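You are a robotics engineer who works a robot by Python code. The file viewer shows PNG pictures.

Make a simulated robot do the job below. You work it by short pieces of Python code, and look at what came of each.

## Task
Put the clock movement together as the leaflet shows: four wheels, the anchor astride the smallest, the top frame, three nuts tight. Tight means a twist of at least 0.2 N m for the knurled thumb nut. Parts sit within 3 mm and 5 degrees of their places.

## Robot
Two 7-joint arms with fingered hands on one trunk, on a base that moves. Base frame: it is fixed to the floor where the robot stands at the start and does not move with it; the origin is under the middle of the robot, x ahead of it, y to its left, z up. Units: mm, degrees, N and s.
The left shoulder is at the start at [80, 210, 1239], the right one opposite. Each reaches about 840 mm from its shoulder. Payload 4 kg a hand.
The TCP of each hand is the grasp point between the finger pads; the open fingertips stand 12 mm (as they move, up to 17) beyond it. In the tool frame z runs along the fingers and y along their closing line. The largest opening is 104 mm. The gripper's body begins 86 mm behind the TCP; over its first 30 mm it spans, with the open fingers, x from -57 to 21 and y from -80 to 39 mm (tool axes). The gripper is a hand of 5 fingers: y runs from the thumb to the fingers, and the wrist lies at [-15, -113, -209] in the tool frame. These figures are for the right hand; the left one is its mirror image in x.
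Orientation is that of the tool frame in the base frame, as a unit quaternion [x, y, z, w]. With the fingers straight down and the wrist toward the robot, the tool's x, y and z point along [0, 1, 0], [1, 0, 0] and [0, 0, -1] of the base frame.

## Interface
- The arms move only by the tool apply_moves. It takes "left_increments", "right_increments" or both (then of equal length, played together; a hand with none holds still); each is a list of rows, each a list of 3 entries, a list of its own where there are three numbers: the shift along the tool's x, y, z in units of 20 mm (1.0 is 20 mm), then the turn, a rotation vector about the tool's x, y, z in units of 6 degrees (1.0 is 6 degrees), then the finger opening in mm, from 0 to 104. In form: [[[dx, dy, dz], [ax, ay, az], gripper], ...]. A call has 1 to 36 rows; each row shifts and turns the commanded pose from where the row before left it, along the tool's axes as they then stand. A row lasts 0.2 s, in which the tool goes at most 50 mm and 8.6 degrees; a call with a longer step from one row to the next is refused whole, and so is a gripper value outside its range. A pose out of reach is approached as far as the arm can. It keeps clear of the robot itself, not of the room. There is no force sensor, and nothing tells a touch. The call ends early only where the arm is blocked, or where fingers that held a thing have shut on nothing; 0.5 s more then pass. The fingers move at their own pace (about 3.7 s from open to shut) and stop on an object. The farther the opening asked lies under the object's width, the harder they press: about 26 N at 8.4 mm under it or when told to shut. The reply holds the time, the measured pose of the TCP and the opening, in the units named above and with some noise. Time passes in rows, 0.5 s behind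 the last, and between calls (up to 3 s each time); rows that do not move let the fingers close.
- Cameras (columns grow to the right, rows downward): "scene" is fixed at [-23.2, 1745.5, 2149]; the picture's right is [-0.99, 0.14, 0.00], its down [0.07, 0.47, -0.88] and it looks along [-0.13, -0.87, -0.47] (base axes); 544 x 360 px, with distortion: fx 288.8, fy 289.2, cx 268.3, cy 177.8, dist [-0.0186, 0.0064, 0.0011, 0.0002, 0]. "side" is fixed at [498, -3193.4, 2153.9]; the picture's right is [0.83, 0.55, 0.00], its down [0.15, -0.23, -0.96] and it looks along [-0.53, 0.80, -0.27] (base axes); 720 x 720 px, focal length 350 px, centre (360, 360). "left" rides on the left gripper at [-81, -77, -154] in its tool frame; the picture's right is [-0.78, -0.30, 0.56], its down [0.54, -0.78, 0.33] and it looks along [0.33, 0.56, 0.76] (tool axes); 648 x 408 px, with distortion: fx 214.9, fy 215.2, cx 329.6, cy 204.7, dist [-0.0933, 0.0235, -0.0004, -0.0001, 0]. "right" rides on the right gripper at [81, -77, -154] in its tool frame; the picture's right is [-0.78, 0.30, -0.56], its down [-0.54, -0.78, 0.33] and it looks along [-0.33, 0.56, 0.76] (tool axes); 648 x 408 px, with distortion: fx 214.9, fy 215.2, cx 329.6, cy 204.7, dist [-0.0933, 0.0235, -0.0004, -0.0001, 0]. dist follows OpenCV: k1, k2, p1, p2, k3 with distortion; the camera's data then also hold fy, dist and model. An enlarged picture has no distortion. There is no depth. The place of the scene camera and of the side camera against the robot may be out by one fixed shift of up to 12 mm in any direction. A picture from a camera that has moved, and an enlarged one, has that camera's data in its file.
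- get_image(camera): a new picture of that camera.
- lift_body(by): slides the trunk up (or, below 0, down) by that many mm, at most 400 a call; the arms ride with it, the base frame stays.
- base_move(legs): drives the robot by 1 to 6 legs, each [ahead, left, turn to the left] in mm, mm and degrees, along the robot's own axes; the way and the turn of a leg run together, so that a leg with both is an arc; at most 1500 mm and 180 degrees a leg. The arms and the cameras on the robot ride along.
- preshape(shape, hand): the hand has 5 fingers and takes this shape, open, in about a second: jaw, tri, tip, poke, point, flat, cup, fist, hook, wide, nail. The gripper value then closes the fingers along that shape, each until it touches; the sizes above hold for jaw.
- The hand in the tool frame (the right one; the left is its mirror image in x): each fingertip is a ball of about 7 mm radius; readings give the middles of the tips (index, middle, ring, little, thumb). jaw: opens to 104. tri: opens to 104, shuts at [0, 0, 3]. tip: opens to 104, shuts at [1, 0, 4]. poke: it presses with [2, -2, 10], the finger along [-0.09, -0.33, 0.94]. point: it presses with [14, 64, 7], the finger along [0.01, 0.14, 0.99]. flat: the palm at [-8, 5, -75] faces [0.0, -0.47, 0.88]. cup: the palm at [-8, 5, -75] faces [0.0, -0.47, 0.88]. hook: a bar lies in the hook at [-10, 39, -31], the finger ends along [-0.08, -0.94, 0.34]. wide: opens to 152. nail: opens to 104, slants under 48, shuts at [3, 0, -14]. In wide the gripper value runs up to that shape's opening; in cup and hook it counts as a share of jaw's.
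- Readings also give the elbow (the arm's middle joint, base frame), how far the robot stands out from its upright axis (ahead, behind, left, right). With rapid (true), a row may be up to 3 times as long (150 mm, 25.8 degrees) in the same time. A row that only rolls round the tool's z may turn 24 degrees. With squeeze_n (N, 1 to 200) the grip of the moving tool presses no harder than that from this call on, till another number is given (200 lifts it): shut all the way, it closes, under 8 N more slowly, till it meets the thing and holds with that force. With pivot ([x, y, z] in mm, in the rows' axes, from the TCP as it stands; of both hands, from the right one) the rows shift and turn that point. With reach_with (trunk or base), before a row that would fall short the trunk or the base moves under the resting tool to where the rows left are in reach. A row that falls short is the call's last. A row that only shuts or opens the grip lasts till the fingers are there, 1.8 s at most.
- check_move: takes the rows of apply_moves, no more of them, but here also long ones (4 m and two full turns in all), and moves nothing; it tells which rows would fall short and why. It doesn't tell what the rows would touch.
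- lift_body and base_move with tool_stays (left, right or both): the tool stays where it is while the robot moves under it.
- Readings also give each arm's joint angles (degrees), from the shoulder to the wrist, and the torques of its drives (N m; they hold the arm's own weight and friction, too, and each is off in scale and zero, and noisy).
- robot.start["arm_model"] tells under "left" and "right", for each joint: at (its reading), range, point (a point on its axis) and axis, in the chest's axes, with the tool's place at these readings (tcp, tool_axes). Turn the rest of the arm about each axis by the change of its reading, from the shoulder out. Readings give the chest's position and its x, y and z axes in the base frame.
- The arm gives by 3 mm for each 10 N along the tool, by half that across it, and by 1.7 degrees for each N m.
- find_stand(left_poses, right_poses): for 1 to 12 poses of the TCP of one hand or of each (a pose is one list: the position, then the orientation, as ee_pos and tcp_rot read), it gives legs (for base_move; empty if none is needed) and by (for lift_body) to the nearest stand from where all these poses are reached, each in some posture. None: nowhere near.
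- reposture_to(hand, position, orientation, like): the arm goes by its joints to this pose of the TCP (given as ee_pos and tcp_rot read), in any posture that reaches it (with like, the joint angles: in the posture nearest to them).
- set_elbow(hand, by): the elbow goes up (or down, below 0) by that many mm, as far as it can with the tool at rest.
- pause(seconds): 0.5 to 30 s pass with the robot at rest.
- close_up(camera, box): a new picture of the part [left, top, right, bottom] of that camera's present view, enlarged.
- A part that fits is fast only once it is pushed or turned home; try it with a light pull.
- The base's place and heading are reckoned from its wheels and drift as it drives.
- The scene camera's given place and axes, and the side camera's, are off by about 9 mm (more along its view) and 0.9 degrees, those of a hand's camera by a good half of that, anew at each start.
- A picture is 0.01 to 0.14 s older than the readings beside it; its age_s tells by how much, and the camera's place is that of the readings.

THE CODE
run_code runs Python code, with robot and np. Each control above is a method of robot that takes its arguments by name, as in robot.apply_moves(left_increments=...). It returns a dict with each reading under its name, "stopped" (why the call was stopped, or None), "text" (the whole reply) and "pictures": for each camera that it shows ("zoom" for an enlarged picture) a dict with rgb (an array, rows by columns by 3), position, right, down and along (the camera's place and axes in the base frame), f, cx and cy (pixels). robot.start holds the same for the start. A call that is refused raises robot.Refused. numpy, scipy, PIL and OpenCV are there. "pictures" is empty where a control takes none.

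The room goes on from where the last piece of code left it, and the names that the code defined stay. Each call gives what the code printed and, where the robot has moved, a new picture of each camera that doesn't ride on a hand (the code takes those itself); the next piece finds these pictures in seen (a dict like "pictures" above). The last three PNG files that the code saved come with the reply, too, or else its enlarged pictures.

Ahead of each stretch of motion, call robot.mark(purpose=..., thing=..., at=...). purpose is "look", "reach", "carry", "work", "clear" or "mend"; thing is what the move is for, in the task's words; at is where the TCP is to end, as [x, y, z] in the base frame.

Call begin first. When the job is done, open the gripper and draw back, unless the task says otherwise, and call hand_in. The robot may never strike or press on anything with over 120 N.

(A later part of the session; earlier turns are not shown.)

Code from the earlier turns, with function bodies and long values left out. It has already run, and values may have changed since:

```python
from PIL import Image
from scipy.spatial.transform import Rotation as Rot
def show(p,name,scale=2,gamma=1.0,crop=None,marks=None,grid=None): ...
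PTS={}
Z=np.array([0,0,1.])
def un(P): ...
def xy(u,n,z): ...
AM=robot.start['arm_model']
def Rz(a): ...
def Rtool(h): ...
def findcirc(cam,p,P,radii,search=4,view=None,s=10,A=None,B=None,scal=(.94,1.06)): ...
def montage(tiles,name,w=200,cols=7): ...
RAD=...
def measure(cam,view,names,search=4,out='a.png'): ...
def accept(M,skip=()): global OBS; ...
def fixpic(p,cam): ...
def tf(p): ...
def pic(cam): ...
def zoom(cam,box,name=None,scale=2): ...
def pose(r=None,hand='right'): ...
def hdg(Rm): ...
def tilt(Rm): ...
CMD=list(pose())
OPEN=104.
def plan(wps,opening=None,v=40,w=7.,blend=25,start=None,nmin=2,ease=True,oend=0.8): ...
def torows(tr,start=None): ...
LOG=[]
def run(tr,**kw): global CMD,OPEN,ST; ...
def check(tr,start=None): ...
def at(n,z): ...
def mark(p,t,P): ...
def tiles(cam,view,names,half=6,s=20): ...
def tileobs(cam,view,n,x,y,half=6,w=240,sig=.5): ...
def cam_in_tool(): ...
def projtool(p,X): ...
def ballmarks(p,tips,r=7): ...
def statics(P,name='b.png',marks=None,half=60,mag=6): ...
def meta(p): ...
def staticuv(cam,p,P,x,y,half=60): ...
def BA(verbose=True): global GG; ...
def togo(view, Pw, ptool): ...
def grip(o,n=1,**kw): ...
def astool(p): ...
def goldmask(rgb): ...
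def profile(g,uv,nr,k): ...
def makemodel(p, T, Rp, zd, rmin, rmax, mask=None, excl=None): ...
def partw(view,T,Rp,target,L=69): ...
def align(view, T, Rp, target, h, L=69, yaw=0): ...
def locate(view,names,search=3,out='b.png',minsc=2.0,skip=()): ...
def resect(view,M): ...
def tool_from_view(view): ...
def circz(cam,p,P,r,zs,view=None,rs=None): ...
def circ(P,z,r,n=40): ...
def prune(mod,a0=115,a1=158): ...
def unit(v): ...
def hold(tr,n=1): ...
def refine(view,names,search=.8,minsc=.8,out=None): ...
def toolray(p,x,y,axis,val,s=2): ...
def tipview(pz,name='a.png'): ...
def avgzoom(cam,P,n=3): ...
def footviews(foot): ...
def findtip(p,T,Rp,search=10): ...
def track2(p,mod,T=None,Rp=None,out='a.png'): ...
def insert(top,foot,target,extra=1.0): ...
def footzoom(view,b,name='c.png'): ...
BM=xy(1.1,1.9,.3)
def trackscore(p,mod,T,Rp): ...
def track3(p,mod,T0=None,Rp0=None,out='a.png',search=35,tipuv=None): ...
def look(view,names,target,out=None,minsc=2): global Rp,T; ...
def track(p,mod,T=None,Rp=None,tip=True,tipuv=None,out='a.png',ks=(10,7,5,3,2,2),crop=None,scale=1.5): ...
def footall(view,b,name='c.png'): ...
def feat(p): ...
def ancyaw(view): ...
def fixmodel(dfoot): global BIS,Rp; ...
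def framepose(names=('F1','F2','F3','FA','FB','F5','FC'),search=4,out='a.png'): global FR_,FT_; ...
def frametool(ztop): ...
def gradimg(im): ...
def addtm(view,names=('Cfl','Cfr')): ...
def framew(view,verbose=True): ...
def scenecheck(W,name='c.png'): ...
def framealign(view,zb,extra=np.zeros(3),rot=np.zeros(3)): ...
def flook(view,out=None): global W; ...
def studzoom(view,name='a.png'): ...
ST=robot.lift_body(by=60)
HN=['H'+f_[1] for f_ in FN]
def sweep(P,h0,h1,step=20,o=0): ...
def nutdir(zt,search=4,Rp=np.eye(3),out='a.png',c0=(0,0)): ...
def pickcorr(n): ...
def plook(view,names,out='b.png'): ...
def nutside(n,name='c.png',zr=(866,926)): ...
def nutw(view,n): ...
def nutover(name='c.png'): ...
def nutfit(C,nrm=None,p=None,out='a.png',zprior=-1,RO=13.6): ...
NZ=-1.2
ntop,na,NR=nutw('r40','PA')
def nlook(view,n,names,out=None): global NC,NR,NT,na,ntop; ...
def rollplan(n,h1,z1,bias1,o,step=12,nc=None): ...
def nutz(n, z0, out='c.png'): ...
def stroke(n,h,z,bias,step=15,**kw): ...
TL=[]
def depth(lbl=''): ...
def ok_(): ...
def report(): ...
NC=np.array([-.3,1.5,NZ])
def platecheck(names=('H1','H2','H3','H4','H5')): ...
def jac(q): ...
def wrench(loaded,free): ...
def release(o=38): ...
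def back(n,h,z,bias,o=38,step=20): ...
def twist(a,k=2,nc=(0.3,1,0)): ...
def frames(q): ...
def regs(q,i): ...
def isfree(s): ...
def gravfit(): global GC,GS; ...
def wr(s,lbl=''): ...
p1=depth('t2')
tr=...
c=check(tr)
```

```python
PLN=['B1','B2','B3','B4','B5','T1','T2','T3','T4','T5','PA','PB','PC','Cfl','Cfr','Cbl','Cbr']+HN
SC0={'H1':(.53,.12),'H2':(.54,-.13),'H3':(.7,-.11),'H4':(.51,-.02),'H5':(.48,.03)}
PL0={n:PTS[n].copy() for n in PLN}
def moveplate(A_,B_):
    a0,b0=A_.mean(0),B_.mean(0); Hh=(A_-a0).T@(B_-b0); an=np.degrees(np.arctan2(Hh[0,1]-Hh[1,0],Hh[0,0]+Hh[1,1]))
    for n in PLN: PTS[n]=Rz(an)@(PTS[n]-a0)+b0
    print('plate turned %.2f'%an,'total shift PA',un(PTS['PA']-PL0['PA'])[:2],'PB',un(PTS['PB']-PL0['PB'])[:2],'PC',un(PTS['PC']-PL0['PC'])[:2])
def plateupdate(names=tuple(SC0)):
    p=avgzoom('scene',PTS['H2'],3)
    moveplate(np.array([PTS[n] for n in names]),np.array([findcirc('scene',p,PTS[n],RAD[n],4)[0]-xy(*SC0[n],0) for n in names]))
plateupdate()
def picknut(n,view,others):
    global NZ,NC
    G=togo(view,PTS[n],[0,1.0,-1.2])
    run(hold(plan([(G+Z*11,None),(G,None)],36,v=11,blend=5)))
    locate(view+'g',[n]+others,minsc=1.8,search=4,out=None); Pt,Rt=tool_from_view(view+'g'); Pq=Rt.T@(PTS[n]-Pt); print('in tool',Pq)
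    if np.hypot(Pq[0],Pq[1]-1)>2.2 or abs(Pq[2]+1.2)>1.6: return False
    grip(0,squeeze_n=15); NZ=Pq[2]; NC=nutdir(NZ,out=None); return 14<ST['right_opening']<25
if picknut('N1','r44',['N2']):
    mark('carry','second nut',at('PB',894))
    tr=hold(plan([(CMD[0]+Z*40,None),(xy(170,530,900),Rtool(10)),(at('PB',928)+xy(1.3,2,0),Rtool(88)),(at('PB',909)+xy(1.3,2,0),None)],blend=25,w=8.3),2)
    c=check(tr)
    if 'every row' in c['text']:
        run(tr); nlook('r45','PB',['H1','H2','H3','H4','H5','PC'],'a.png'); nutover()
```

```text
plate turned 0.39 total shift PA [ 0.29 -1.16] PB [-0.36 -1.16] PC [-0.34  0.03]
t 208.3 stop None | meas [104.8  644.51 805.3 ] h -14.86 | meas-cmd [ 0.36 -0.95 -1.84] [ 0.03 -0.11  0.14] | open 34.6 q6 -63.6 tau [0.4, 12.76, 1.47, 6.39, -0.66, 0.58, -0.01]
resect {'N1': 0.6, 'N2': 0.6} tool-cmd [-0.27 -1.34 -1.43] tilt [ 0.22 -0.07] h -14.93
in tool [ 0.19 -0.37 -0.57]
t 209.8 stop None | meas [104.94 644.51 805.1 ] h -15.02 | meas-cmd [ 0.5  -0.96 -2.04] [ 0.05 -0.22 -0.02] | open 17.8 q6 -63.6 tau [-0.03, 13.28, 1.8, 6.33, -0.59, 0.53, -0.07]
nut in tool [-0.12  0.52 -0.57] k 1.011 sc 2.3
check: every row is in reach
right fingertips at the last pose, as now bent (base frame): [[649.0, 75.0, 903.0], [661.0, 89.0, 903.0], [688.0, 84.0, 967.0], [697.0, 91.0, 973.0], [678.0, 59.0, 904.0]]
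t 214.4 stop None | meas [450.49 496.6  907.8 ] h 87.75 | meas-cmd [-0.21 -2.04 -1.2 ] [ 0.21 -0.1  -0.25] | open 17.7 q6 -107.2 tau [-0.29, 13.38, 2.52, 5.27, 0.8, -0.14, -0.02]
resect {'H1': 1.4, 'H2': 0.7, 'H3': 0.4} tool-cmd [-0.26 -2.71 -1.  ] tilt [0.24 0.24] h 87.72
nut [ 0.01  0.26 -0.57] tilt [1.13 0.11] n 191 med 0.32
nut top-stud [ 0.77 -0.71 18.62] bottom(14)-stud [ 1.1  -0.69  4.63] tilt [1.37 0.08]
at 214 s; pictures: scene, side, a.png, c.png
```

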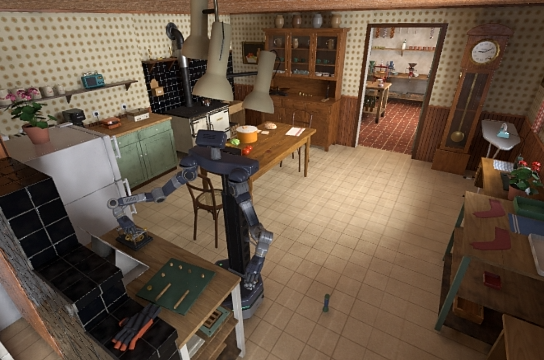

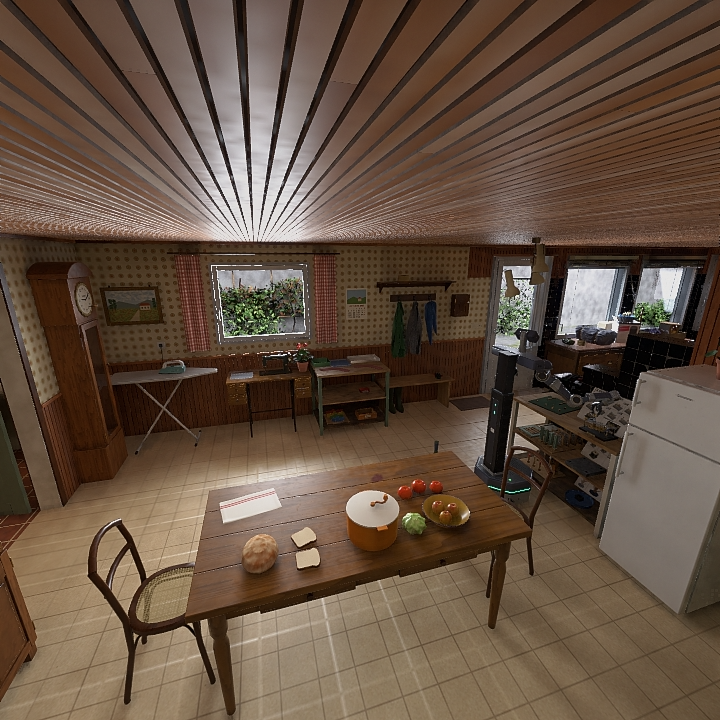

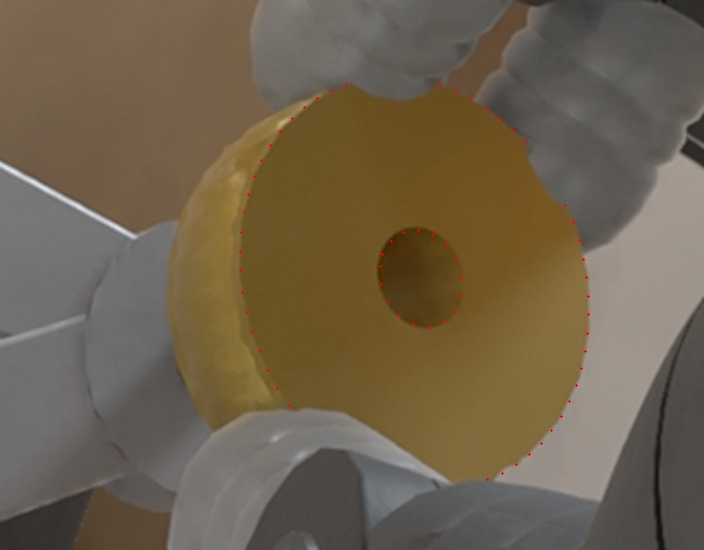

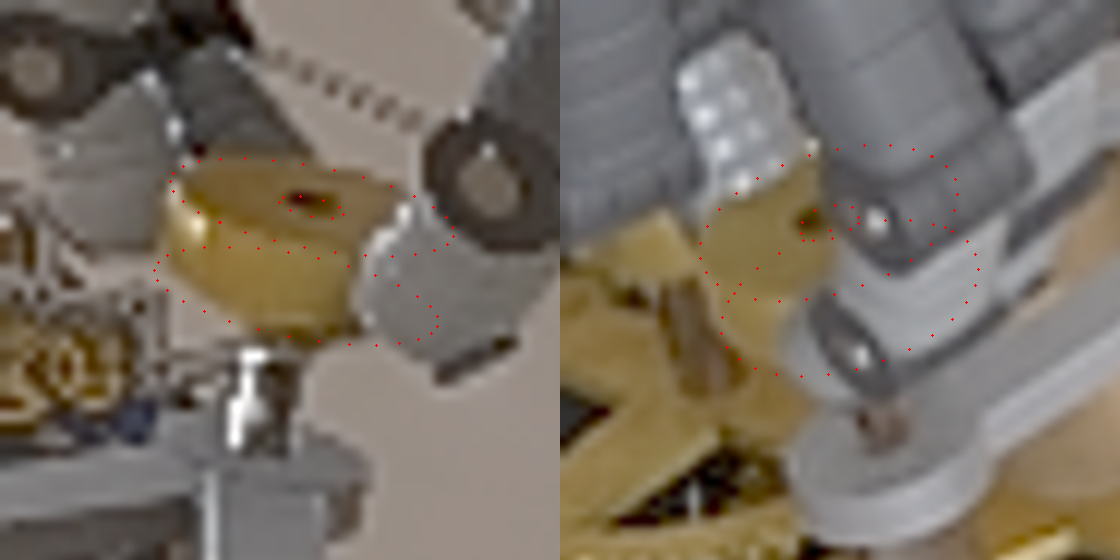

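```python
def setnut(n):
    d=(PTS[n]-(ntop+10*na))*[1,1,0]; h=ntop[2]-PTS[n][2]+.4-4.75+1.2
    return run([(CMD[0]+d-Z*z,CMD[1],0) for z in np.r_[1.5,np.linspace(4,h,5)]])
setnut('PB')
nlook('r46','PB',['H1','H2','H3','H4','H5','PC'],None); wr(ST); TL.clear(); depth('0')
if ntop[2]-PTS['PB'][2]<6 and np.hypot(*NC[:2])<2.5:
    mark('work','second nut',at('PB',891))
    run(rollplan('PB',-130,CMD[0][2]+.3,xy(-1,-1.5,0),0,15)); wr(ST); depth('1')
montage(TL[-4:],'a.png',320,4)
```

```text
t 216.0 stop None | meas [450.63 496.59 893.9 ] h 87.75 | meas-cmd [ 0.94 -2.75  0.37] [ 0.21 -0.1  -0.25] | open 17.7 q6 -105.5 tau [-0.4, 11.78, 2.03, 4.61, 0.58, -0.22, -0.08]
resect {'H1': 1.4, 'H2': 0.8, 'H3': 0.5} tool-cmd [-0.53 -2.5  -0.14] tilt [0.21 0.28] h 87.75
nut [-0.43  0.13 -0.57] tilt [0.17 0.81] n 202 med 0.48
nut top-stud [-0.35  0.63  4.01] bottom(14)-stud [-0.27  0.5  -9.99] tilt [ 0.35 -0.53]
 t 216.0 F [-0.16  0.85 -2.36] M [-0.07  0.03  0.02] +-0.07
hole in tool [-0.42  0.17 -0.57]
t 219.7 stop None | meas [450.41 496.53 893.5 ] h -130.28 | meas-cmd [-0.16 -2.02 -0.33] [ 0.41 -0.07 -0.28] | open 17.2 q6 -115.6 tau [-0.74, 10.43, -0.83, 5.0, -0.46, -1.13, -0.17]
 t 219.7 F [-3.    2.86 -0.98] M [-0.13  0.06 -0.06] +-0.07
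hole in tool [-0.16  0.48 -0.57]
at 220 s; pictures: scene, side, a.png
```

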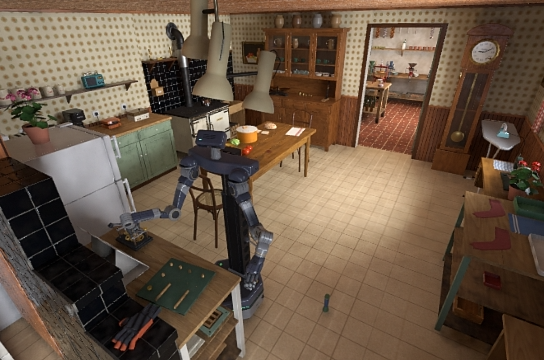

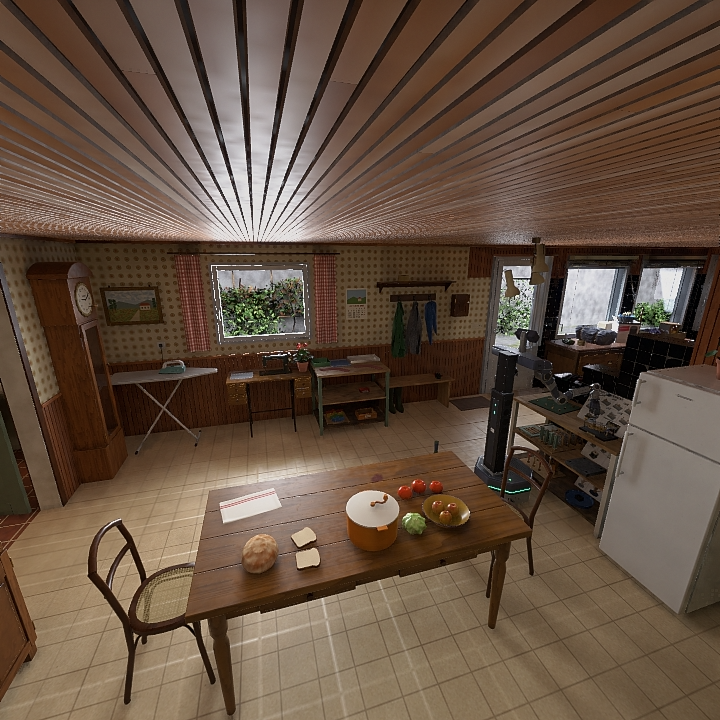

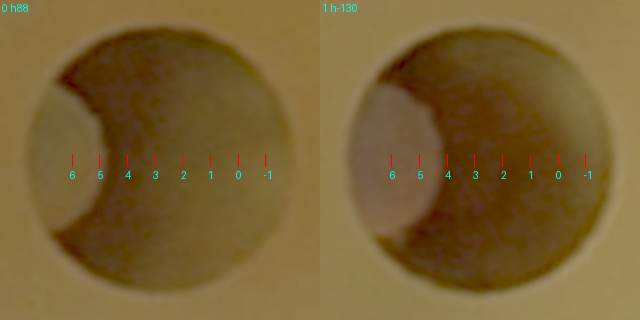

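```python
NC=np.array([-.3,1.0,-1.2]); NZ=-1.2; TOT=218
for i,z in((2,893.4),(3,892.9),(4,892.4)):
    if not back('PB',115,z+.9,xy(-.6,-2.3,0),step=22): break
    if not stroke('PB',-120,z,xy(-.9,-1.8,0),17): break
    TOT+=235; depth(str(i)); w=wr(ST)
    if np.hypot(*w[:2])>9: break
montage(TL[-4:],'a.png',320,4); plateupdate(('H3','H4','H5','H1'))
```

```text
t 224.0 stop None | meas [451.07 496.84 891.5 ] h 114.96 | meas-cmd [ 0.04 -2.24 -2.8 ] [ 0.09 -0.14 -0.04] | open 37.0 q6 -115.5 tau [-0.3, 14.55, 1.75, 5.01, 0.47, -0.5, -0.11]
t 228.5 stop None | meas [447.98 497.31 890.3 ] h -120.58 | meas-cmd [-1.6  -1.89 -3.1 ] [ 0.44 -0.36 -0.58] | open 17.6 q6 -115.5 tau [-0.91, 10.91, -0.19, 5.21, -0.32, -1.07, -0.2]
hole in tool [-0.25  1.15 -1.2 ]
 t 228.5 F [-2.26  3.09  0.23] M [ 0.03  0.14 -0.13] +-0.07
t 232.4 stop None | meas [448.96 497.11 890.4 ] h 114.87 | meas-cmd [-2.07 -1.98 -3.4 ] [-0.14 -0.09 -0.13] | open 38.5 q6 -115.6 tau [0.09, 14.5, 1.86, 5.41, 0.64, -0.47, -0.01]
t 237.0 stop None | meas [450.02 497.12 891.9 ] h -120.47 | meas-cmd [ 0.44 -2.08 -1.  ] [ 0.69 -0.42 -0.47] | open 17.5 q6 -115.1 tau [-0.59, 9.82, 0.11, 4.95, -0.49, -1.5, -0.29]
hole in tool [-0.95  0.65 -1.2 ]
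 t 237.0 F [-4.75  2.75 -0.14] M [ 0.02  0.1  -0.06] +-0.07
t 240.9 stop None | meas [450.74 496.01 889.  ] h 114.87 | meas-cmd [-0.29 -3.07 -4.3 ] [-0.2   0.16 -0.13] | open 37.0 q6 -115.5 tau [0.15, 14.72, 1.72, 4.95, 0.59, -0.6, -0.04]
t 245.5 stop None | meas [454.09 502.62 888.3 ] h -120.11 | meas-cmd [ 4.51  3.42 -4.1 ] [ 1.32 -0.92 -0.11] | open 15.8 q6 -114.2 tau [-1.69, 7.1, 0.47, 4.39, 0.16, -4.4, -0.61]
hole in tool [-2.78  4.58 -1.2 ]
 t 245.5 F [-14.58  10.17   1.88] M [ 0.11  0.08 -0.22] +-0.09
plate turned 1.82 total shift PA [-0.58 -4.75] PB [-4.27 -4.78] PC [-4.27  1.99]
at 246 s; pictures: scene, side, a.png
```

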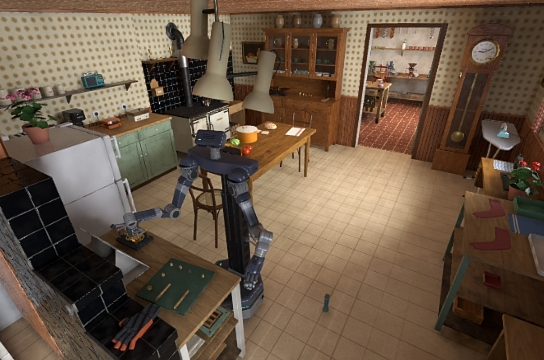

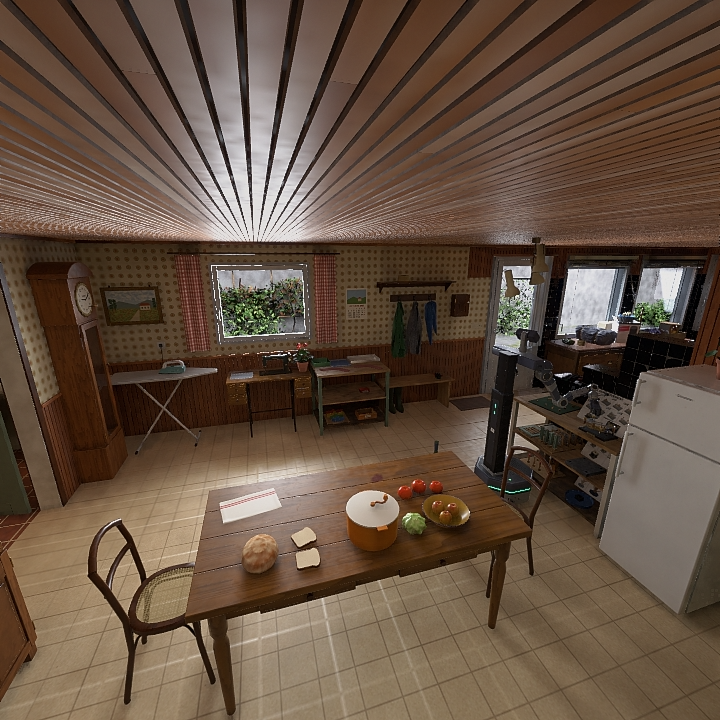

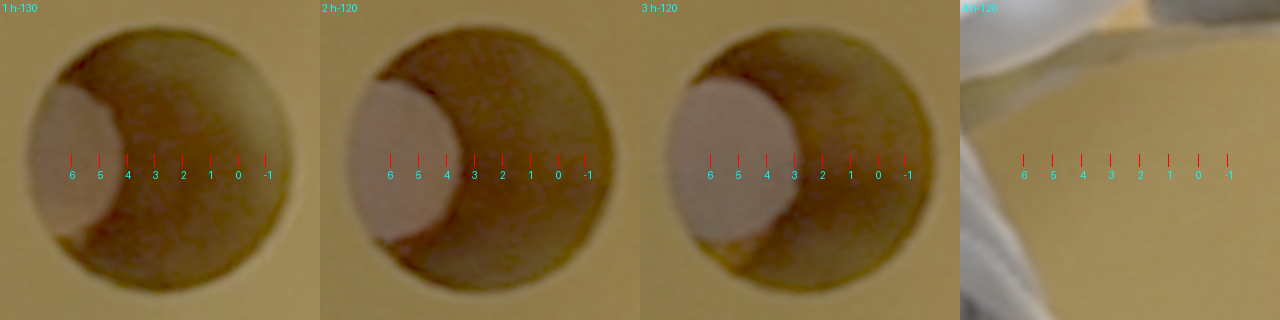

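```python
print(np.array(ST['right_fingertips']).tolist(),ST['chest position'],ST['right_joint angles'])
zoom('right',[250,190,400,300],'a.png',1.6)
_=statics(at('PB',885),'b.png',half=50)
print([(l[2]['clock'],round(l[2]['right_ee_pos'][2]-l[0][2],1),l[2]['chest position'][2]) for l in LOG if l[2]['clock']>120])
```

```text
[[6.9, 6.4, 1.2], [-8.0, 17.1, 5.3], [-24.8, -4.2, -66.6], [-36.7, -5.6, -71.4], [4.5, -4.6, 0.2]] [43.5, -28.3, 1239.3] [12.7, 40.7, -4.9, 65.4, -35.2, -114.2, 98.6]
[(120.2, np.float64(2.0), 1179.5), (121.7, np.float64(-0.2), 1179.4), (128.1, np.float64(-2.4), 1238.4), (129.4, np.float64(-2.1), 1238.4), (130.9, np.float64(-2.1), 1238.4), (136.1, np.float64(-0.2), 1238.4), (137.8, np.float64(-0.3), 1238.6), (138.5, np.float64(1.3), 1240.0), (140.7, np.float64(2.2), 1238.9), (143.3, np.float64(0.1), 1238.8), (148.2, np.float64(-1.2), 1240.0), (153.2, np.float64(-0.1), 1238.8), (157.5, np.float64(-1.1), 1238.0), (162.0, np.float64(-0.7), 1240.0), (165.8, np.float64(-2.1), 1240.1), (170.6, np.float64(-1.8), 1240.2), (174.4, np.float64(-1.2), 1240.1), (179.1, np.float64(-0.3), 1238.4), (182.9, np.float64(-2.5), 1239.1), (187.2, np.float64(-1.0), 1237.2), (188.7, np.float64(-2.8), 1238.5), (191.3, np.float64(-2.4), 1238.8), (195.3, np.float64(1.9), 1238.4), (197.0, np.float64(-1.7), 1238.8), (198.7, np.float64(-2.2), 1238.8), (199.6, np.float64(-1.5), 1238.3), (200.4, np.float64(-3.1), 1239.0), (201.2, np.float64(-2.1), 1238.9), (202.5, np.float64(-3.3), 1238.3), (207.0, np.float64(-2.0), 1239.0), (208.3, np.float64(-1.8), 1239.0), (209.8, np.float64(-2.0), 1239.0), (214.4, np.float64(-1.2), 1239.6), (216.0, np.float64(0.4), 1239.7), (219.7, np.float64(-0.3), 1238.1), (224.0, np.float64(-2.8), 1238.6), (228.5, np.float64(-3.1), 1239.4), (232.4, np.float64(-3.4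), 1237.6), (237.0, np.float64(-1.0), 1238.9), (240.9, np.float64(-4.3), 1238.8), (245.5, np.float64(-4.1), 1239.3)]
at 246 s; pictures: a.png, b.png
```

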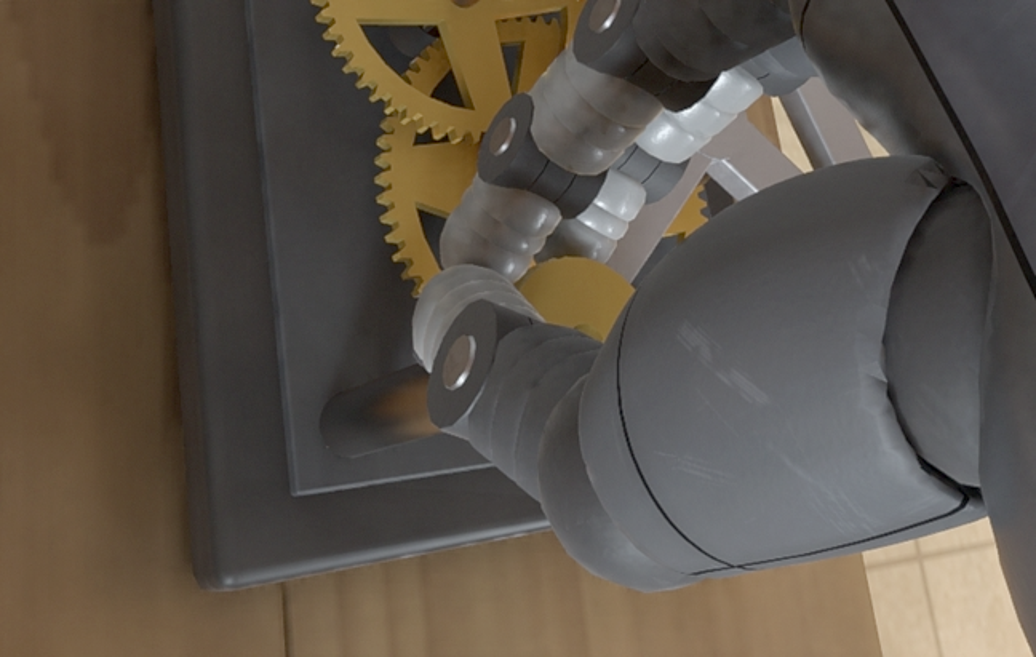

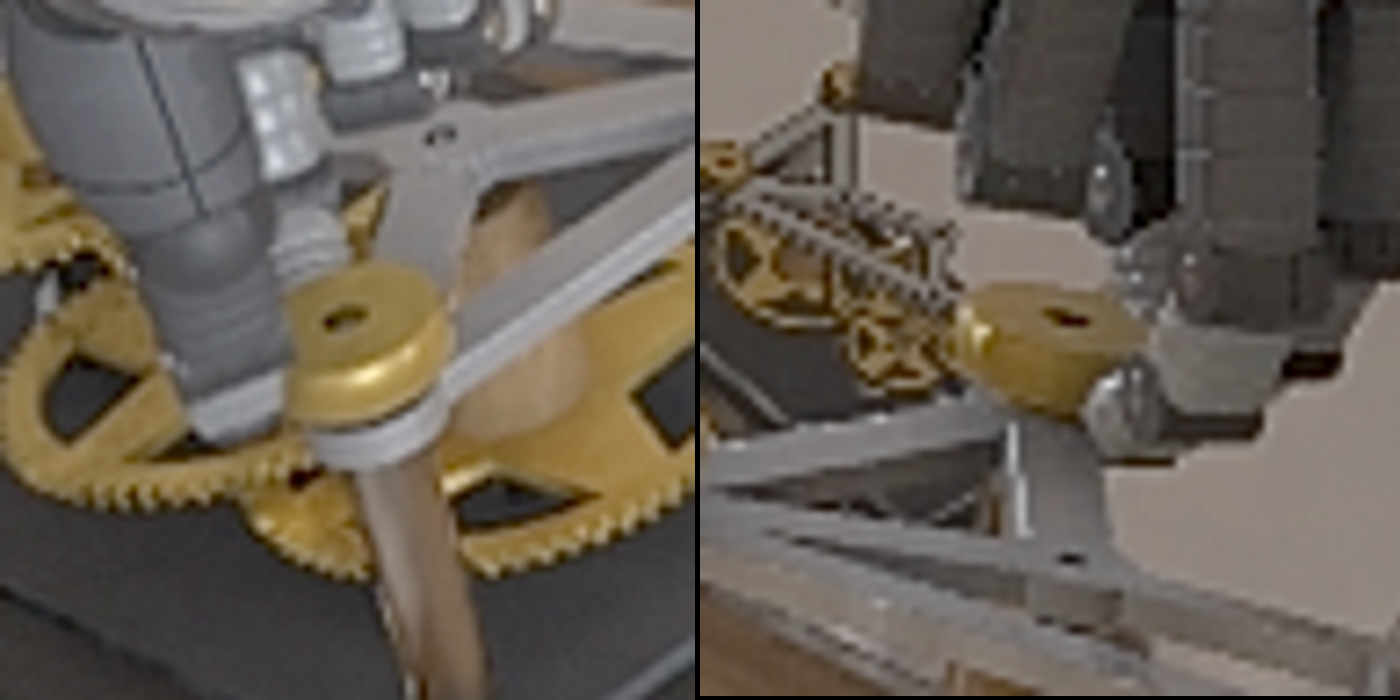

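```python
print(un(CMD[0]),hdg(CMD[1]),OPEN)
print(ST['text'])
```

```text
[449.58 499.2  892.4 ] -119.99999999999999 0
clock: 245.5
left_ee_pos: [-69.0, 643.8, 948.2]
left_tcp_rot: [0.357, 0.934, -0.001, 0.0]
left_opening: 103.4
left_shape: jaw
left_fingertips: [[-6.0, 58.2, 2.8], [10.9, 59.6, 4.1], [27.6, 59.7, 0.2], [43.7, 56.9, -19.1], [0.5, -59.3, 2.3]]
left_joint angles: [70.0, 38.3, -21.2, 84.1, 40.5, -91.5, -38.3]
left_joint torques: [-0.8, 10.96, 1.58, 5.04, 0.5, 0.78, 0.07]
left_elbow: [-151.5, 314.8, 992.9]
right_ee_pos: [673.4, 73.2, 888.3]
right_tcp_rot: [0.987, 0.158, 0.014, -0.001]
right_opening: 15.8
right_shape: tri
right_fingertips: [[6.9, 6.4, 1.2], [-8.0, 17.1, 5.3], [-24.8, -4.2, -66.6], [-36.7, -5.6, -71.4], [4.5, -4.6, 0.2]]
right_joint angles: [12.7, 40.7, -4.9, 65.4, -35.2, -114.2, 98.6]
right_joint torques: [-1.69, 7.1, 0.47, 4.39, 0.16, -4.4, -0.61]
right_elbow: [397.4, -12.3, 1000.0]
right joints allow a turn about the tool's z of: [80.0, -280.0]
trunk travel left (down, up): [-614.0, 226.0]
robot x, y, heading: [39.6, -34.2, 48.0]
stands out: [593.0, 270.0, 598.0, 449.0]
chest position: [43.5, -28.3, 1239.3]
chest axes: [[0.6693, 0.7429, -0.0046], [-0.7429, 0.6694, 0.0009], [0.0038, 0.0028, 1.0]]
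at 246 s; pictures: none, as the robot has not moved
```

```python
mark('mend','second nut',at('PB',893))
print(release(40)); wr(ST)
print(ST['right_fingertips'], un(np.array(ST['right_ee_pos'])))
platecheck()
p=depth('B after slip'); montage(TL[-4:],'a.png',320,4)
Image.fromarray(p['rgb']).save('b.png')
print({k:un(PTS[k]) for k in ('PA','PB','PC')})
```

```text
t 247.0 stop None | meas [447.93 495.26 890.2 ] h -120.35 | meas-cmd [-1.65 -3.94 -2.2 ] [ 0.18 -0.14 -0.35] | open 40.9 q6 -115.3 tau [-0.25, 11.21, -0.24, 5.48, -0.36, 0.06, -0.1]
wrench on nut F [-15.64  10.2    3.9 ] M [ 0.04  0.06 -0.21] +-0.10
[-15.64  10.2    3.9    0.04   0.06  -0.21]
 t 247.0 F [ 1.17  0.34 -1.69] M [ 0.05  0.05 -0.02] +-0.07
[[8.4, 26.9, 3.9], [-8.7, 26.3, 4.0], [-24.5, -6.6, -56.3], [-37.2, -7.9, -61.6], [0.1, -28.1, 2.3]] [447.93 495.26 890.2 ]
H1 [-0.46 -1.2 ] 0.3 | H2 [-1.95 -0.31] 0.3 | H3 [1.23 3.17] 0.2 | H4 [ 1.08 -1.51] 1.1 | H5 [ 1.36 -1.55] 0.8 | 
hole in tool [-4.76  1.31 -1.2 ]
{'PA': array([448.2 , 397.05, 889.95]), 'PB': array([445.49, 493.01, 889.95]), 'PC': array([621.49, 496.34, 889.94])}
at 247 s; pictures: scene, side, a.png, b.png
```

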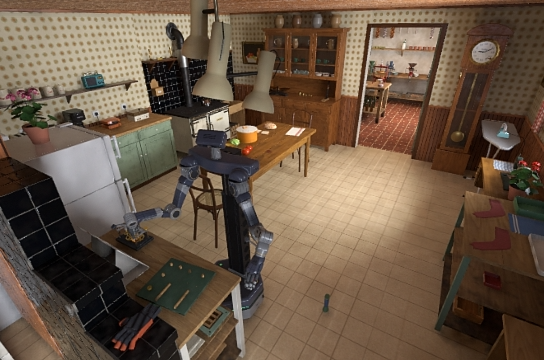

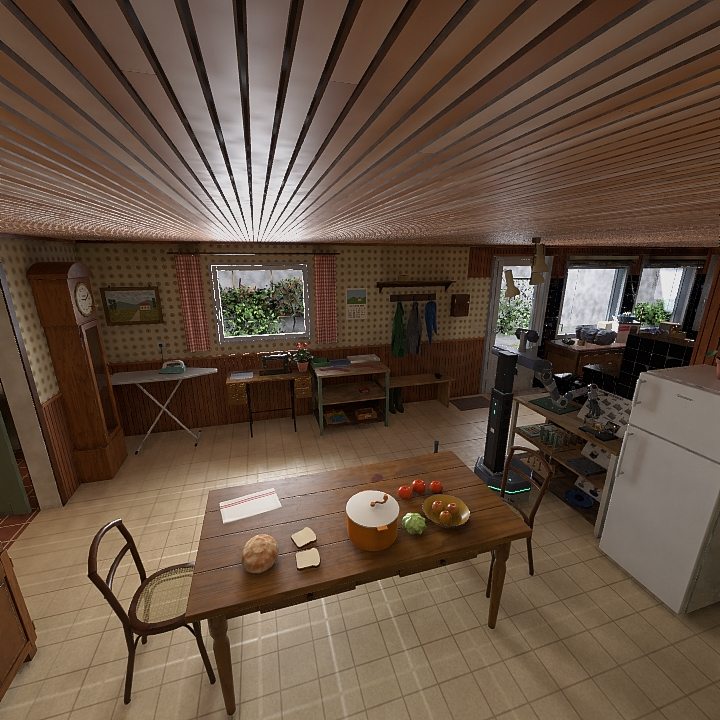

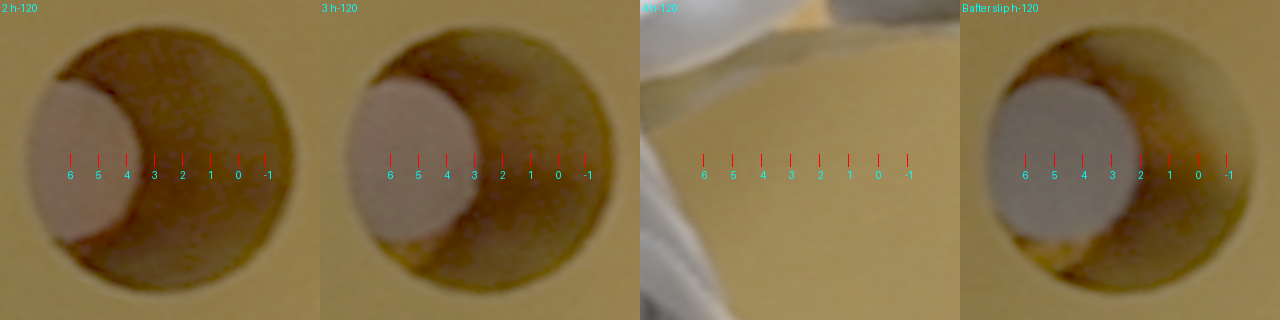

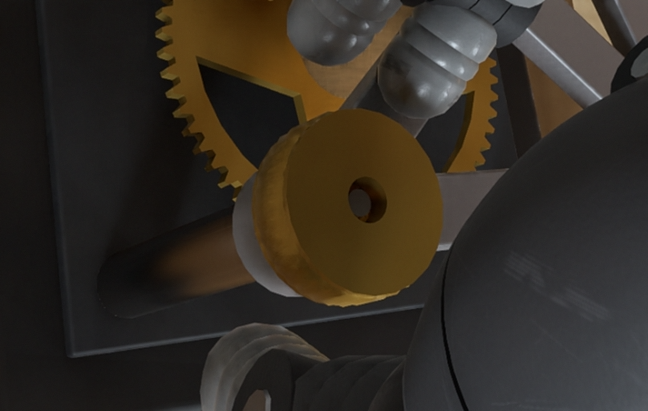

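```python
NC=np.array([-.3,1,-1.2]); NZ=-1.2
BI=np.array(xy(-1.5,-3.5,-2.2))-np.array(xy(0,0,0))
mark('reach','second nut',at('PB',891))
back('PB',85,891.3,BI,o=40)
p=depth('B back'); montage(TL[-2:],'a.png',320,4)
Image.fromarray(p['rgb']).save('b.png')
platecheck(); wr(ST)
P=np.array(ST['right_ee_pos']); R=Rot.from_quat(ST['right_tcp_rot']).as_matrix(); print('PB in tool by readings',R.T@(at('PB',892.1)-P))
```

```text
t 249.8 stop None | meas [445.73 492.76 889.5 ] h 85.03 | meas-cmd [-2.23 -3.37 -4.  ] [0.15 0.05 0.03] | open 40.3 q6 -110.8 tau [-0.17, 13.38, 1.76, 5.75, 0.72, -0.1, -0.02]
hole in tool [ 0.52  0.08 -1.2 ]
H1 [-5.56 -3.37] 0.3 | H2 [ 0.98 -1.08] 0.2 | H3 [-2.03  0.94] 0.3 | H4 [-1.3  -0.54] 0.2 | H5 [3.9  3.52] 0.4 | 
 t 249.8 F [ 0.65 -0.18  0.39] M [-0.02  0.06 -0.05] +-0.07
PB in tool by readings [-0.24  0.27 -2.6 ]
at 250 s; pictures: scene, side, a.png, b.png
```

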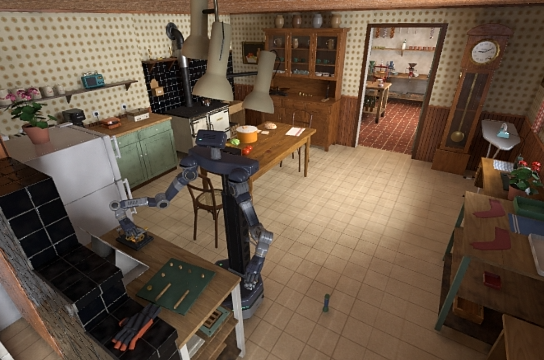

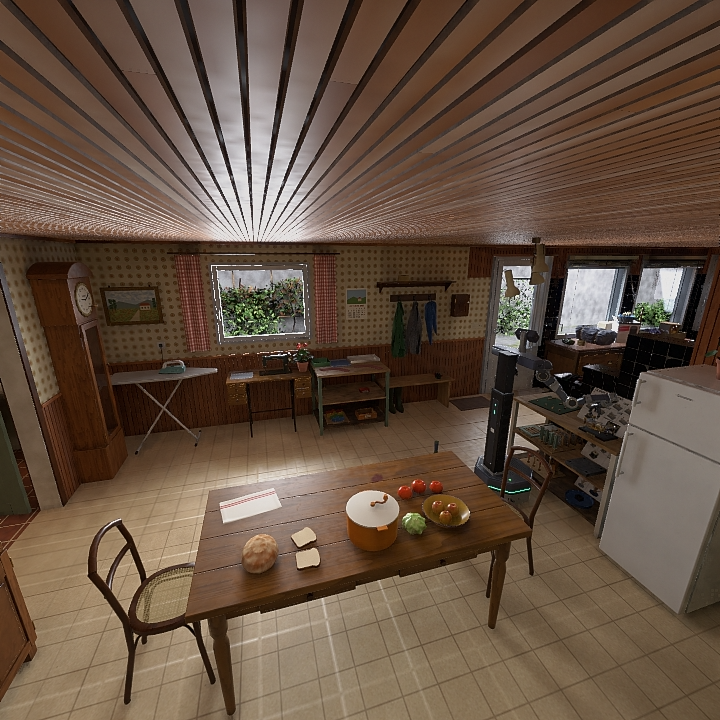

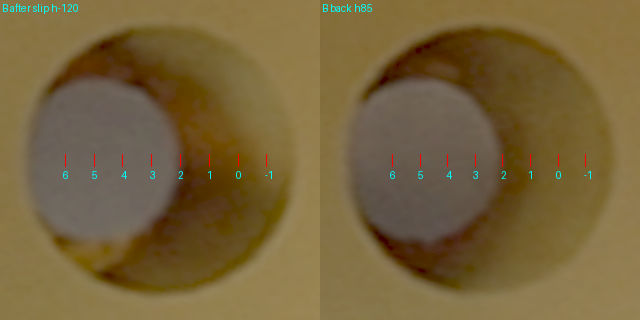

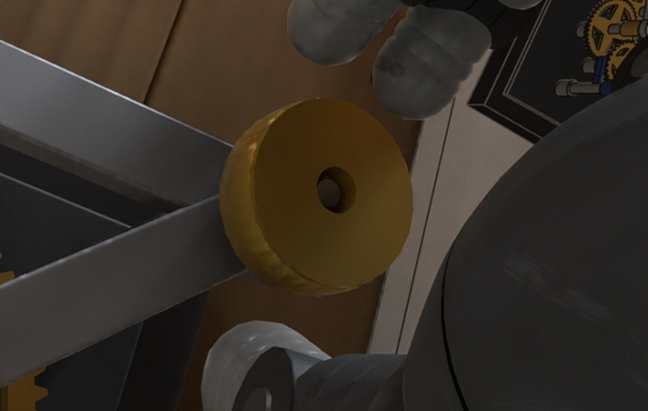

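```python
for c,Rm,s in LOG[-34:]:
    P=np.array(s['right_ee_pos']); print(s['clock'],'h %.0f'%hdg(Rm),'cmd',un(c),'d',un(P)-un(c),'o',s['right_opening'],'q6',s['right_joint angles'][5],'chest',s['chest position'][2], 'tips',[s['right_fingertips'][i] for i in (0,1,4)])
print(nutfit(np.array([1.3,-.7,-2.6]),zprior=None,out='c.png') if 0 else '')
```

```text
143.3 h -135 cmd [449.16 403.49 892.4 ] d [ 0.29 -0.9   0.1 ] o 17.7 q6 -115.1 chest 1238.8 tips [[8.8, 16.0, 4.2], [-9.6, 16.1, 2.6], [0.6, -17.3, 3.0]]
148.2 h 90 cmd [450.67 403.8  892.8 ] d [-0.78 -1.09 -1.2 ] o 37.5 q6 -115.7 chest 1240.0 tips [[7.1, 26.0, 4.4], [-8.9, 25.8, 4.6], [0.5, -26.3, 3.4]]
153.2 h -120 cmd [448.7  403.36 891.8 ] d [-1.04 -1.16 -0.1 ] o 16.8 q6 -115.1 chest 1238.8 tips [[8.7, 16.8, 3.6], [-10.3, 16.3, 4.0], [1.4, -15.0, 3.7]]
157.5 h 80 cmd [451.3  403.28 892.6 ] d [-0.65 -2.03 -1.1 ] o 37.2 q6 -115.7 chest 1238.0 tips [[9.0, 25.9, 5.1], [-9.0, 26.4, 4.2], [-0.1, -26.9, 2.9]]
162.0 h -110 cmd [448.25 403.53 891.4 ] d [-0.16 -1.21 -0.7 ] o 17.3 q6 -115.2 chest 1240.0 tips [[9.6, 16.4, 4.2], [-7.5, 16.2, 4.2], [1.0, -15.9, 2.8]]
165.8 h 80 cmd [451.5  403.24 892.4 ] d [ 0.47 -1.36 -2.1 ] o 38.0 q6 -115.5 chest 1240.1 tips [[8.9, 26.1, 4.9], [-7.3, 26.3, 4.6], [-0.5, -27.0, 3.3]]
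170.6 h -110 cmd [448.07 403.6  891.2 ] d [ 0.12 -0.93 -1.8 ] o 17.9 q6 -115.5 chest 1240.2 tips [[10.1, 16.3, 4.3], [-9.4, 15.7, 3.4], [1.9, -16.7, 2.0]]
174.4 h 80 cmd [451.5  403.24 892.2 ] d [-0.66 -2.5  -1.2 ] o 39.3 q6 -115.3 chest 1240.1 tips [[7.7, 25.4, 4.0], [-8.8, 26.0, 3.9], [0.1, -26.8, 3.4]]
179.1 h -110 cmd [448.07 403.6  891.  ] d [ 0.89  0.16 -0.3 ] o 17.7 q6 -114.8 chest 1238.4 tips [[9.2, 15.4, 3.7], [-8.8, 16.2, 4.5], [0.4, -17.2, 3.2]]
182.9 h 80 cmd [451.5  403.24 892.4 ] d [-0.65 -1.01 -2.5 ] o 37.8 q6 -115.5 chest 1239.1 tips [[9.0, 26.1, 3.6], [-9.5, 26.1, 3.0], [0.4, -26.1, 2.9]]
187.2 h -105 cmd [448.   403.48 891.  ] d [ 0.53  2.71 -1.  ] o 15.8 q6 -114.3 chest 1237.2 tips [[9.6, 12.1, 4.4], [-8.5, 17.4, 4.2], [-1.0, -17.2, 2.1]]
188.7 h -105 cmd [448.   403.48 891.  ] d [-1.64 -1.77 -2.8 ] o 39.0 q6 -115.1 chest 1238.5 tips [[9.5, 25.5, 4.1], [-8.8, 25.6, 4.8], [0.6, -26.9, 3.2]]
191.3 h 70 cmd [451.28 403.01 893.2 ] d [-1.45 -2.49 -2.4 ] o 38.7 q6 -115.6 chest 1238.8 tips [[9.5, 25.5, 4.1], [-8.8, 25.9, 2.6], [0.6, -26.9, 3.2]]
195.3 h -50 cmd [448.23 402.57 892.  ] d [-3.48  4.41  1.9 ] o 8.5 q6 -84.1 chest 1238.4 tips [[10.6, 7.7, 4.0], [-8.9, 18.1, 5.1], [9.1, 2.3, -3.7]]
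197.0 h -50 cmd [448.23 402.57 892.  ] d [-2.   -0.56 -1.7 ] o 37.5 q6 -84.9 chest 1238.8 tips [[9.3, 26.0, 4.2], [-8.4, 26.4, 4.3], [-0.1, -27.2, 2.5]]
198.7 h -50 cmd [450.7  402.42 892.  ] d [-1.62 -1.36 -2.2 ] o 16.7 q6 -84.5 chest 1238.8 tips [[9.5, 14.9, 4.3], [-9.3, 15.0, 3.2], [0.8, -16.5, 3.6]]
199.6 h -64 cmd [450.51 402.59 892.  ] d [-2.34 -0.2  -1.5 ] o 15.4 q6 -90.9 chest 1238.3 tips [[9.8, 13.2, 4.4], [-8.8, 16.6, 3.9], [-4.1, -16.1, 1.9]]
200.4 h -78 cmd [450.36 402.79 892.  ] d [-1.58 -0.94 -3.1 ] o 13.9 q6 -99.2 chest 1239.0 tips [[11.8, 11.6, 4.2], [-8.7, 15.9, 3.1], [-6.0, -16.0, 2.4]]
201.2 h -88 cmd [450.29 402.96 892.  ] d [-2.36  0.15 -2.1 ] o 14.0 q6 -105.3 chest 1238.9 tips [[8.4, 12.8, 3.8], [-8.7, 15.9, 3.1], [-7.2, -16.4, 2.1]]
202.5 h -88 cmd [450.29 402.96 892.  ] d [-0.3  -2.17 -3.3 ] o 41.0 q6 -106.0 chest 1238.3 tips [[9.1, 27.0, 3.7], [-7.4, 27.6, 4.2], [-0.4, -28.1, 1.6]]
207.0 h -15 cmd [104.99 645.73 830.3 ] d [-0.59 -2.11 -2.  ] o 41.0 q6 -67.3 chest 1239.0 tips [[9.1, 27.0, 3.7], [-7.4, 27.6, 4.2], [-0.4, -28.1, 1.6]]
208.3 h -15 cmd [104.44 645.47 807.14] d [ 0.36 -0.95 -1.84] o 34.6 q6 -63.6 chest 1239.0 tips [[8.6, 25.1, 3.7], [-7.4, 25.6, 3.8], [-0.2, -25.3, 2.8]]
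209.8 h -15 cmd [104.44 645.47 807.14] d [ 0.5  -0.96 -2.04] o 17.8 q6 -63.6 chest 1239.0 tips [[9.0, 15.4, 4.0], [-9.3, 16.0, 4.1], [-0.4, -16.7, 3.1]]
214.4 h 88 cmd [450.7  498.64 909.  ] d [-0.21 -2.04 -1.2 ] o 17.7 q6 -107.2 chest 1239.6 tips [[9.0, 15.4, 4.0], [-9.3, 16.0, 4.1], [0.7, -18.6, 3.4]]
216.0 h 88 cmd [449.69 499.33 893.53] d [ 0.94 -2.75  0.37] o 17.7 q6 -105.5 chest 1239.7 tips [[9.0, 15.4, 4.0], [-9.8, 15.2, 4.3], [0.7, -18.6, 3.4]]
219.7 h -130 cmd [450.57 498.55 893.83] d [-0.16 -2.02 -0.33] o 17.2 q6 -115.6 chest 1238.1 tips [[9.0, 15.4, 4.0], [-9.4, 16.3, 4.3], [0.7, -18.6, 3.4]]
224.0 h 115 cmd [451.03 499.09 894.3 ] d [ 0.04 -2.24 -2.8 ] o 37.0 q6 -115.5 chest 1238.6 tips [[9.1, 25.2, 5.3], [-8.6, 26.0, 3.6], [0.0, -27.0, 3.1]]
228.5 h -120 cmd [449.58 499.2  893.4 ] d [-1.6  -1.89 -3.1 ] o 17.6 q6 -115.5 chest 1239.4 tips [[10.3, 15.5, 3.4], [-8.9, 15.3, 2.5], [0.9, -17.4, 3.5]]
232.4 h 115 cmd [451.03 499.09 893.8 ] d [-2.07 -1.98 -3.4 ] o 38.5 q6 -115.6 chest 1237.6 tips [[8.7, 26.6, 3.8], [-8.7, 25.8, 4.0], [-0.8, -26.8, 2.4]]
237.0 h -120 cmd [449.58 499.2  892.9 ] d [ 0.44 -2.08 -1.  ] o 17.5 q6 -115.1 chest 1238.9 tips [[8.9, 15.4, 3.1], [-7.5, 15.9, 4.4], [1.3, -18.2, 2.9]]
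240.9 h 115 cmd [451.03 499.09 893.3 ] d [-0.29 -3.07 -4.3 ] o 37.0 q6 -115.5 chest 1238.8 tips [[9.1, 26.6, 4.3], [-8.1, 27.0, 4.1], [-0.1, -27.3, 2.9]]
245.5 h -120 cmd [449.58 499.2  892.4 ] d [ 4.51  3.42 -4.1 ] o 15.8 q6 -114.2 chest 1239.3 tips [[6.9, 6.4, 1.2], [-8.0, 17.1, 5.3], [4.5, -4.6, 0.2]]
247.0 h -120 cmd [449.58 499.2  892.4 ] d [-1.65 -3.94 -2.2 ] o 40.9 q6 -115.3 chest 1239.9 tips [[8.4, 26.9, 3.9], [-8.7, 26.3, 4.0], [0.1, -28.1, 2.3]]
249.8 h 85 cmd [447.96 496.13 893.5 ] d [-2.23 -3.37 -4.  ] o 40.3 q6 -110.8 chest 1239.5 tips [[8.4, 26.9, 3.9], [-7.8, 27.3, 4.0], [0.1, -28.1, 2.3]]
at 250 s; pictures: none, as the robot has not moved
```

```python
mark('work','second nut',at('PB',891))
G=CMD[0]+CMD[1]@np.array([.7,-1.3,0])+Z*1.3
def twistplan(P,Rm,a,k,nc=(0.3,1,0)):
    nc=np.array(nc,float); A=P+Rm@nc
    return [(A-Rz(-a*t)@Rm@nc,Rz(-a*t)@Rm,0) for t in np.arange(1,k+1)/k]
run([(G,CMD[1],36),(G,CMD[1],0)]+twistplan(G,CMD[1],45,4),squeeze_n=40)
wr(ST); print(ST['right_fingertips'])
p=depth('B 5a'); montage(TL[-3:],'a.png',320,4)
Image.fromarray(p['rgb']).save('b.png')
```

```text
t 252.4 stop None | meas [448.44 493.03 889.7 ] h 39.64 | meas-cmd [-0.6 -1.5 -5.1] [ 0.25  0.06 -0.36] | open 16.6 q6 -96.3 tau [0.25, 9.45, 1.37, 6.1, 0.73, -0.09, -0.03]
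 t 252.4 F [-2.62  0.37 -0.22] M [ 0.08 -0.17 -0.05] +-0.07
[[8.1, 16.6, 4.1], [-7.9, 14.6, 4.0], [-25.1, -5.8, -65.8], [-37.0, -5.5, -70.2], [-1.3, -17.2, 1.8]]
hole in tool [ 0.85  0.73 -1.2 ]
at 252 s; pictures: scene, side, a.png, b.png
```

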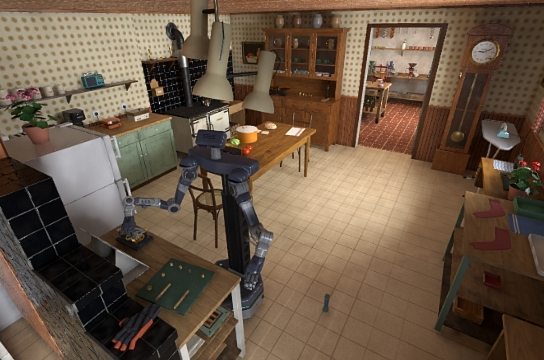

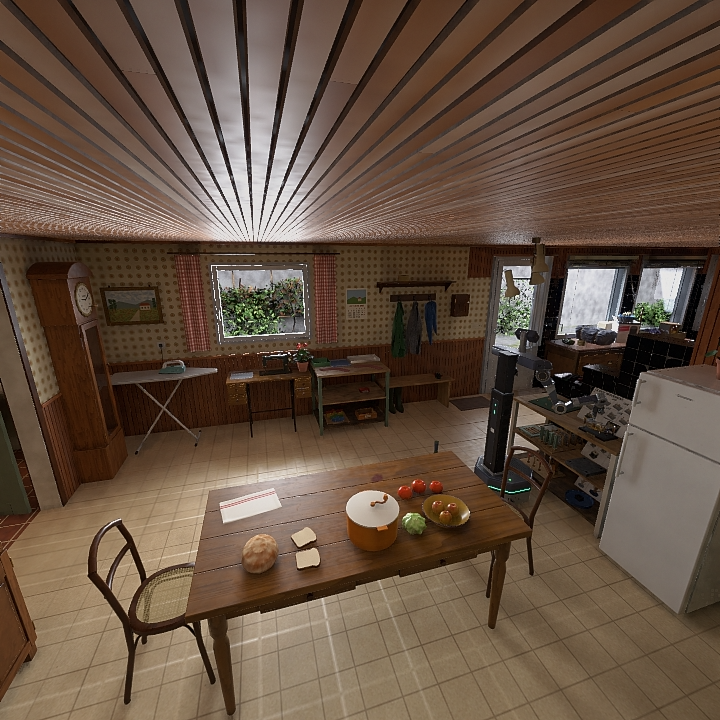

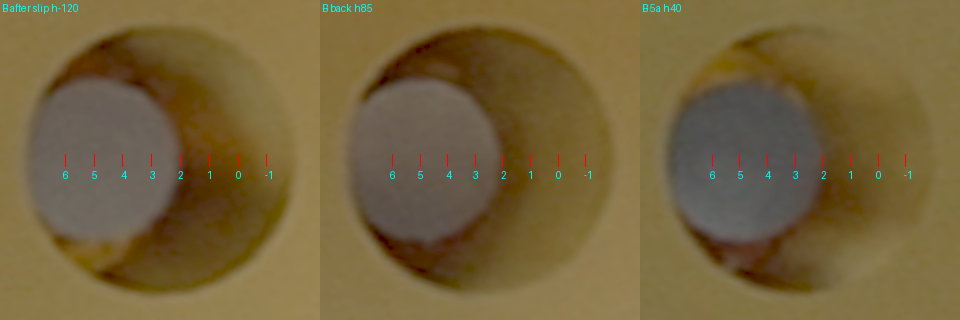

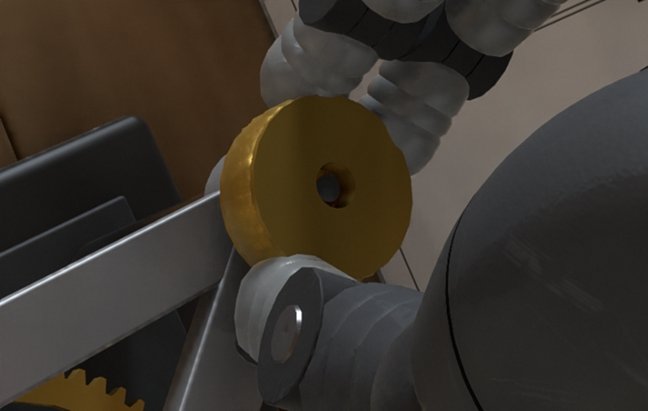

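```python
def tw(a,k,dz=0,d=(0,0)):
    ok=run(twistplan(CMD[0]+Z*dz+CMD[1]@np.array([d[0],d[1],0.]),CMD[1],a,k)); w=wr(ST); t=ST['right_fingertips']; print([t[i] for i in (0,1,4)]); return w,t
w,t=tw(60,4,dz=.6)
p=depth('B 5b')
if w[5]>-.2 and t[4][0]>-3 and np.hypot(*w[:2])<10:
    w,t=tw(26,2)
    p=depth('B 5c')
montage(TL[-3:],'a.png',320,4)
Image.fromarray(p['rgb']).save('b.png')
```

```text
t 253.6 stop None | meas [449.1  492.28 890.6 ] h -20.41 | meas-cmd [ 0.99 -1.78 -4.8 ] [ 0.45  0.09 -0.4 ] | open 16.2 q6 -78.9 tau [-1.1, 8.17, -0.33, 6.87, 0.4, 0.62, 0.05]
 t 253.6 F [-0.68  2.8   1.29] M [-0.17  0.12 -0.22] +-0.06
[[8.5, 16.4, 4.8], [-8.4, 15.1, 3.1], [1.2, -17.7, 3.1]]
hole in tool [ 1.37  0.44 -1.2 ]
at 254 s; pictures: scene, side, a.png, b.png
```

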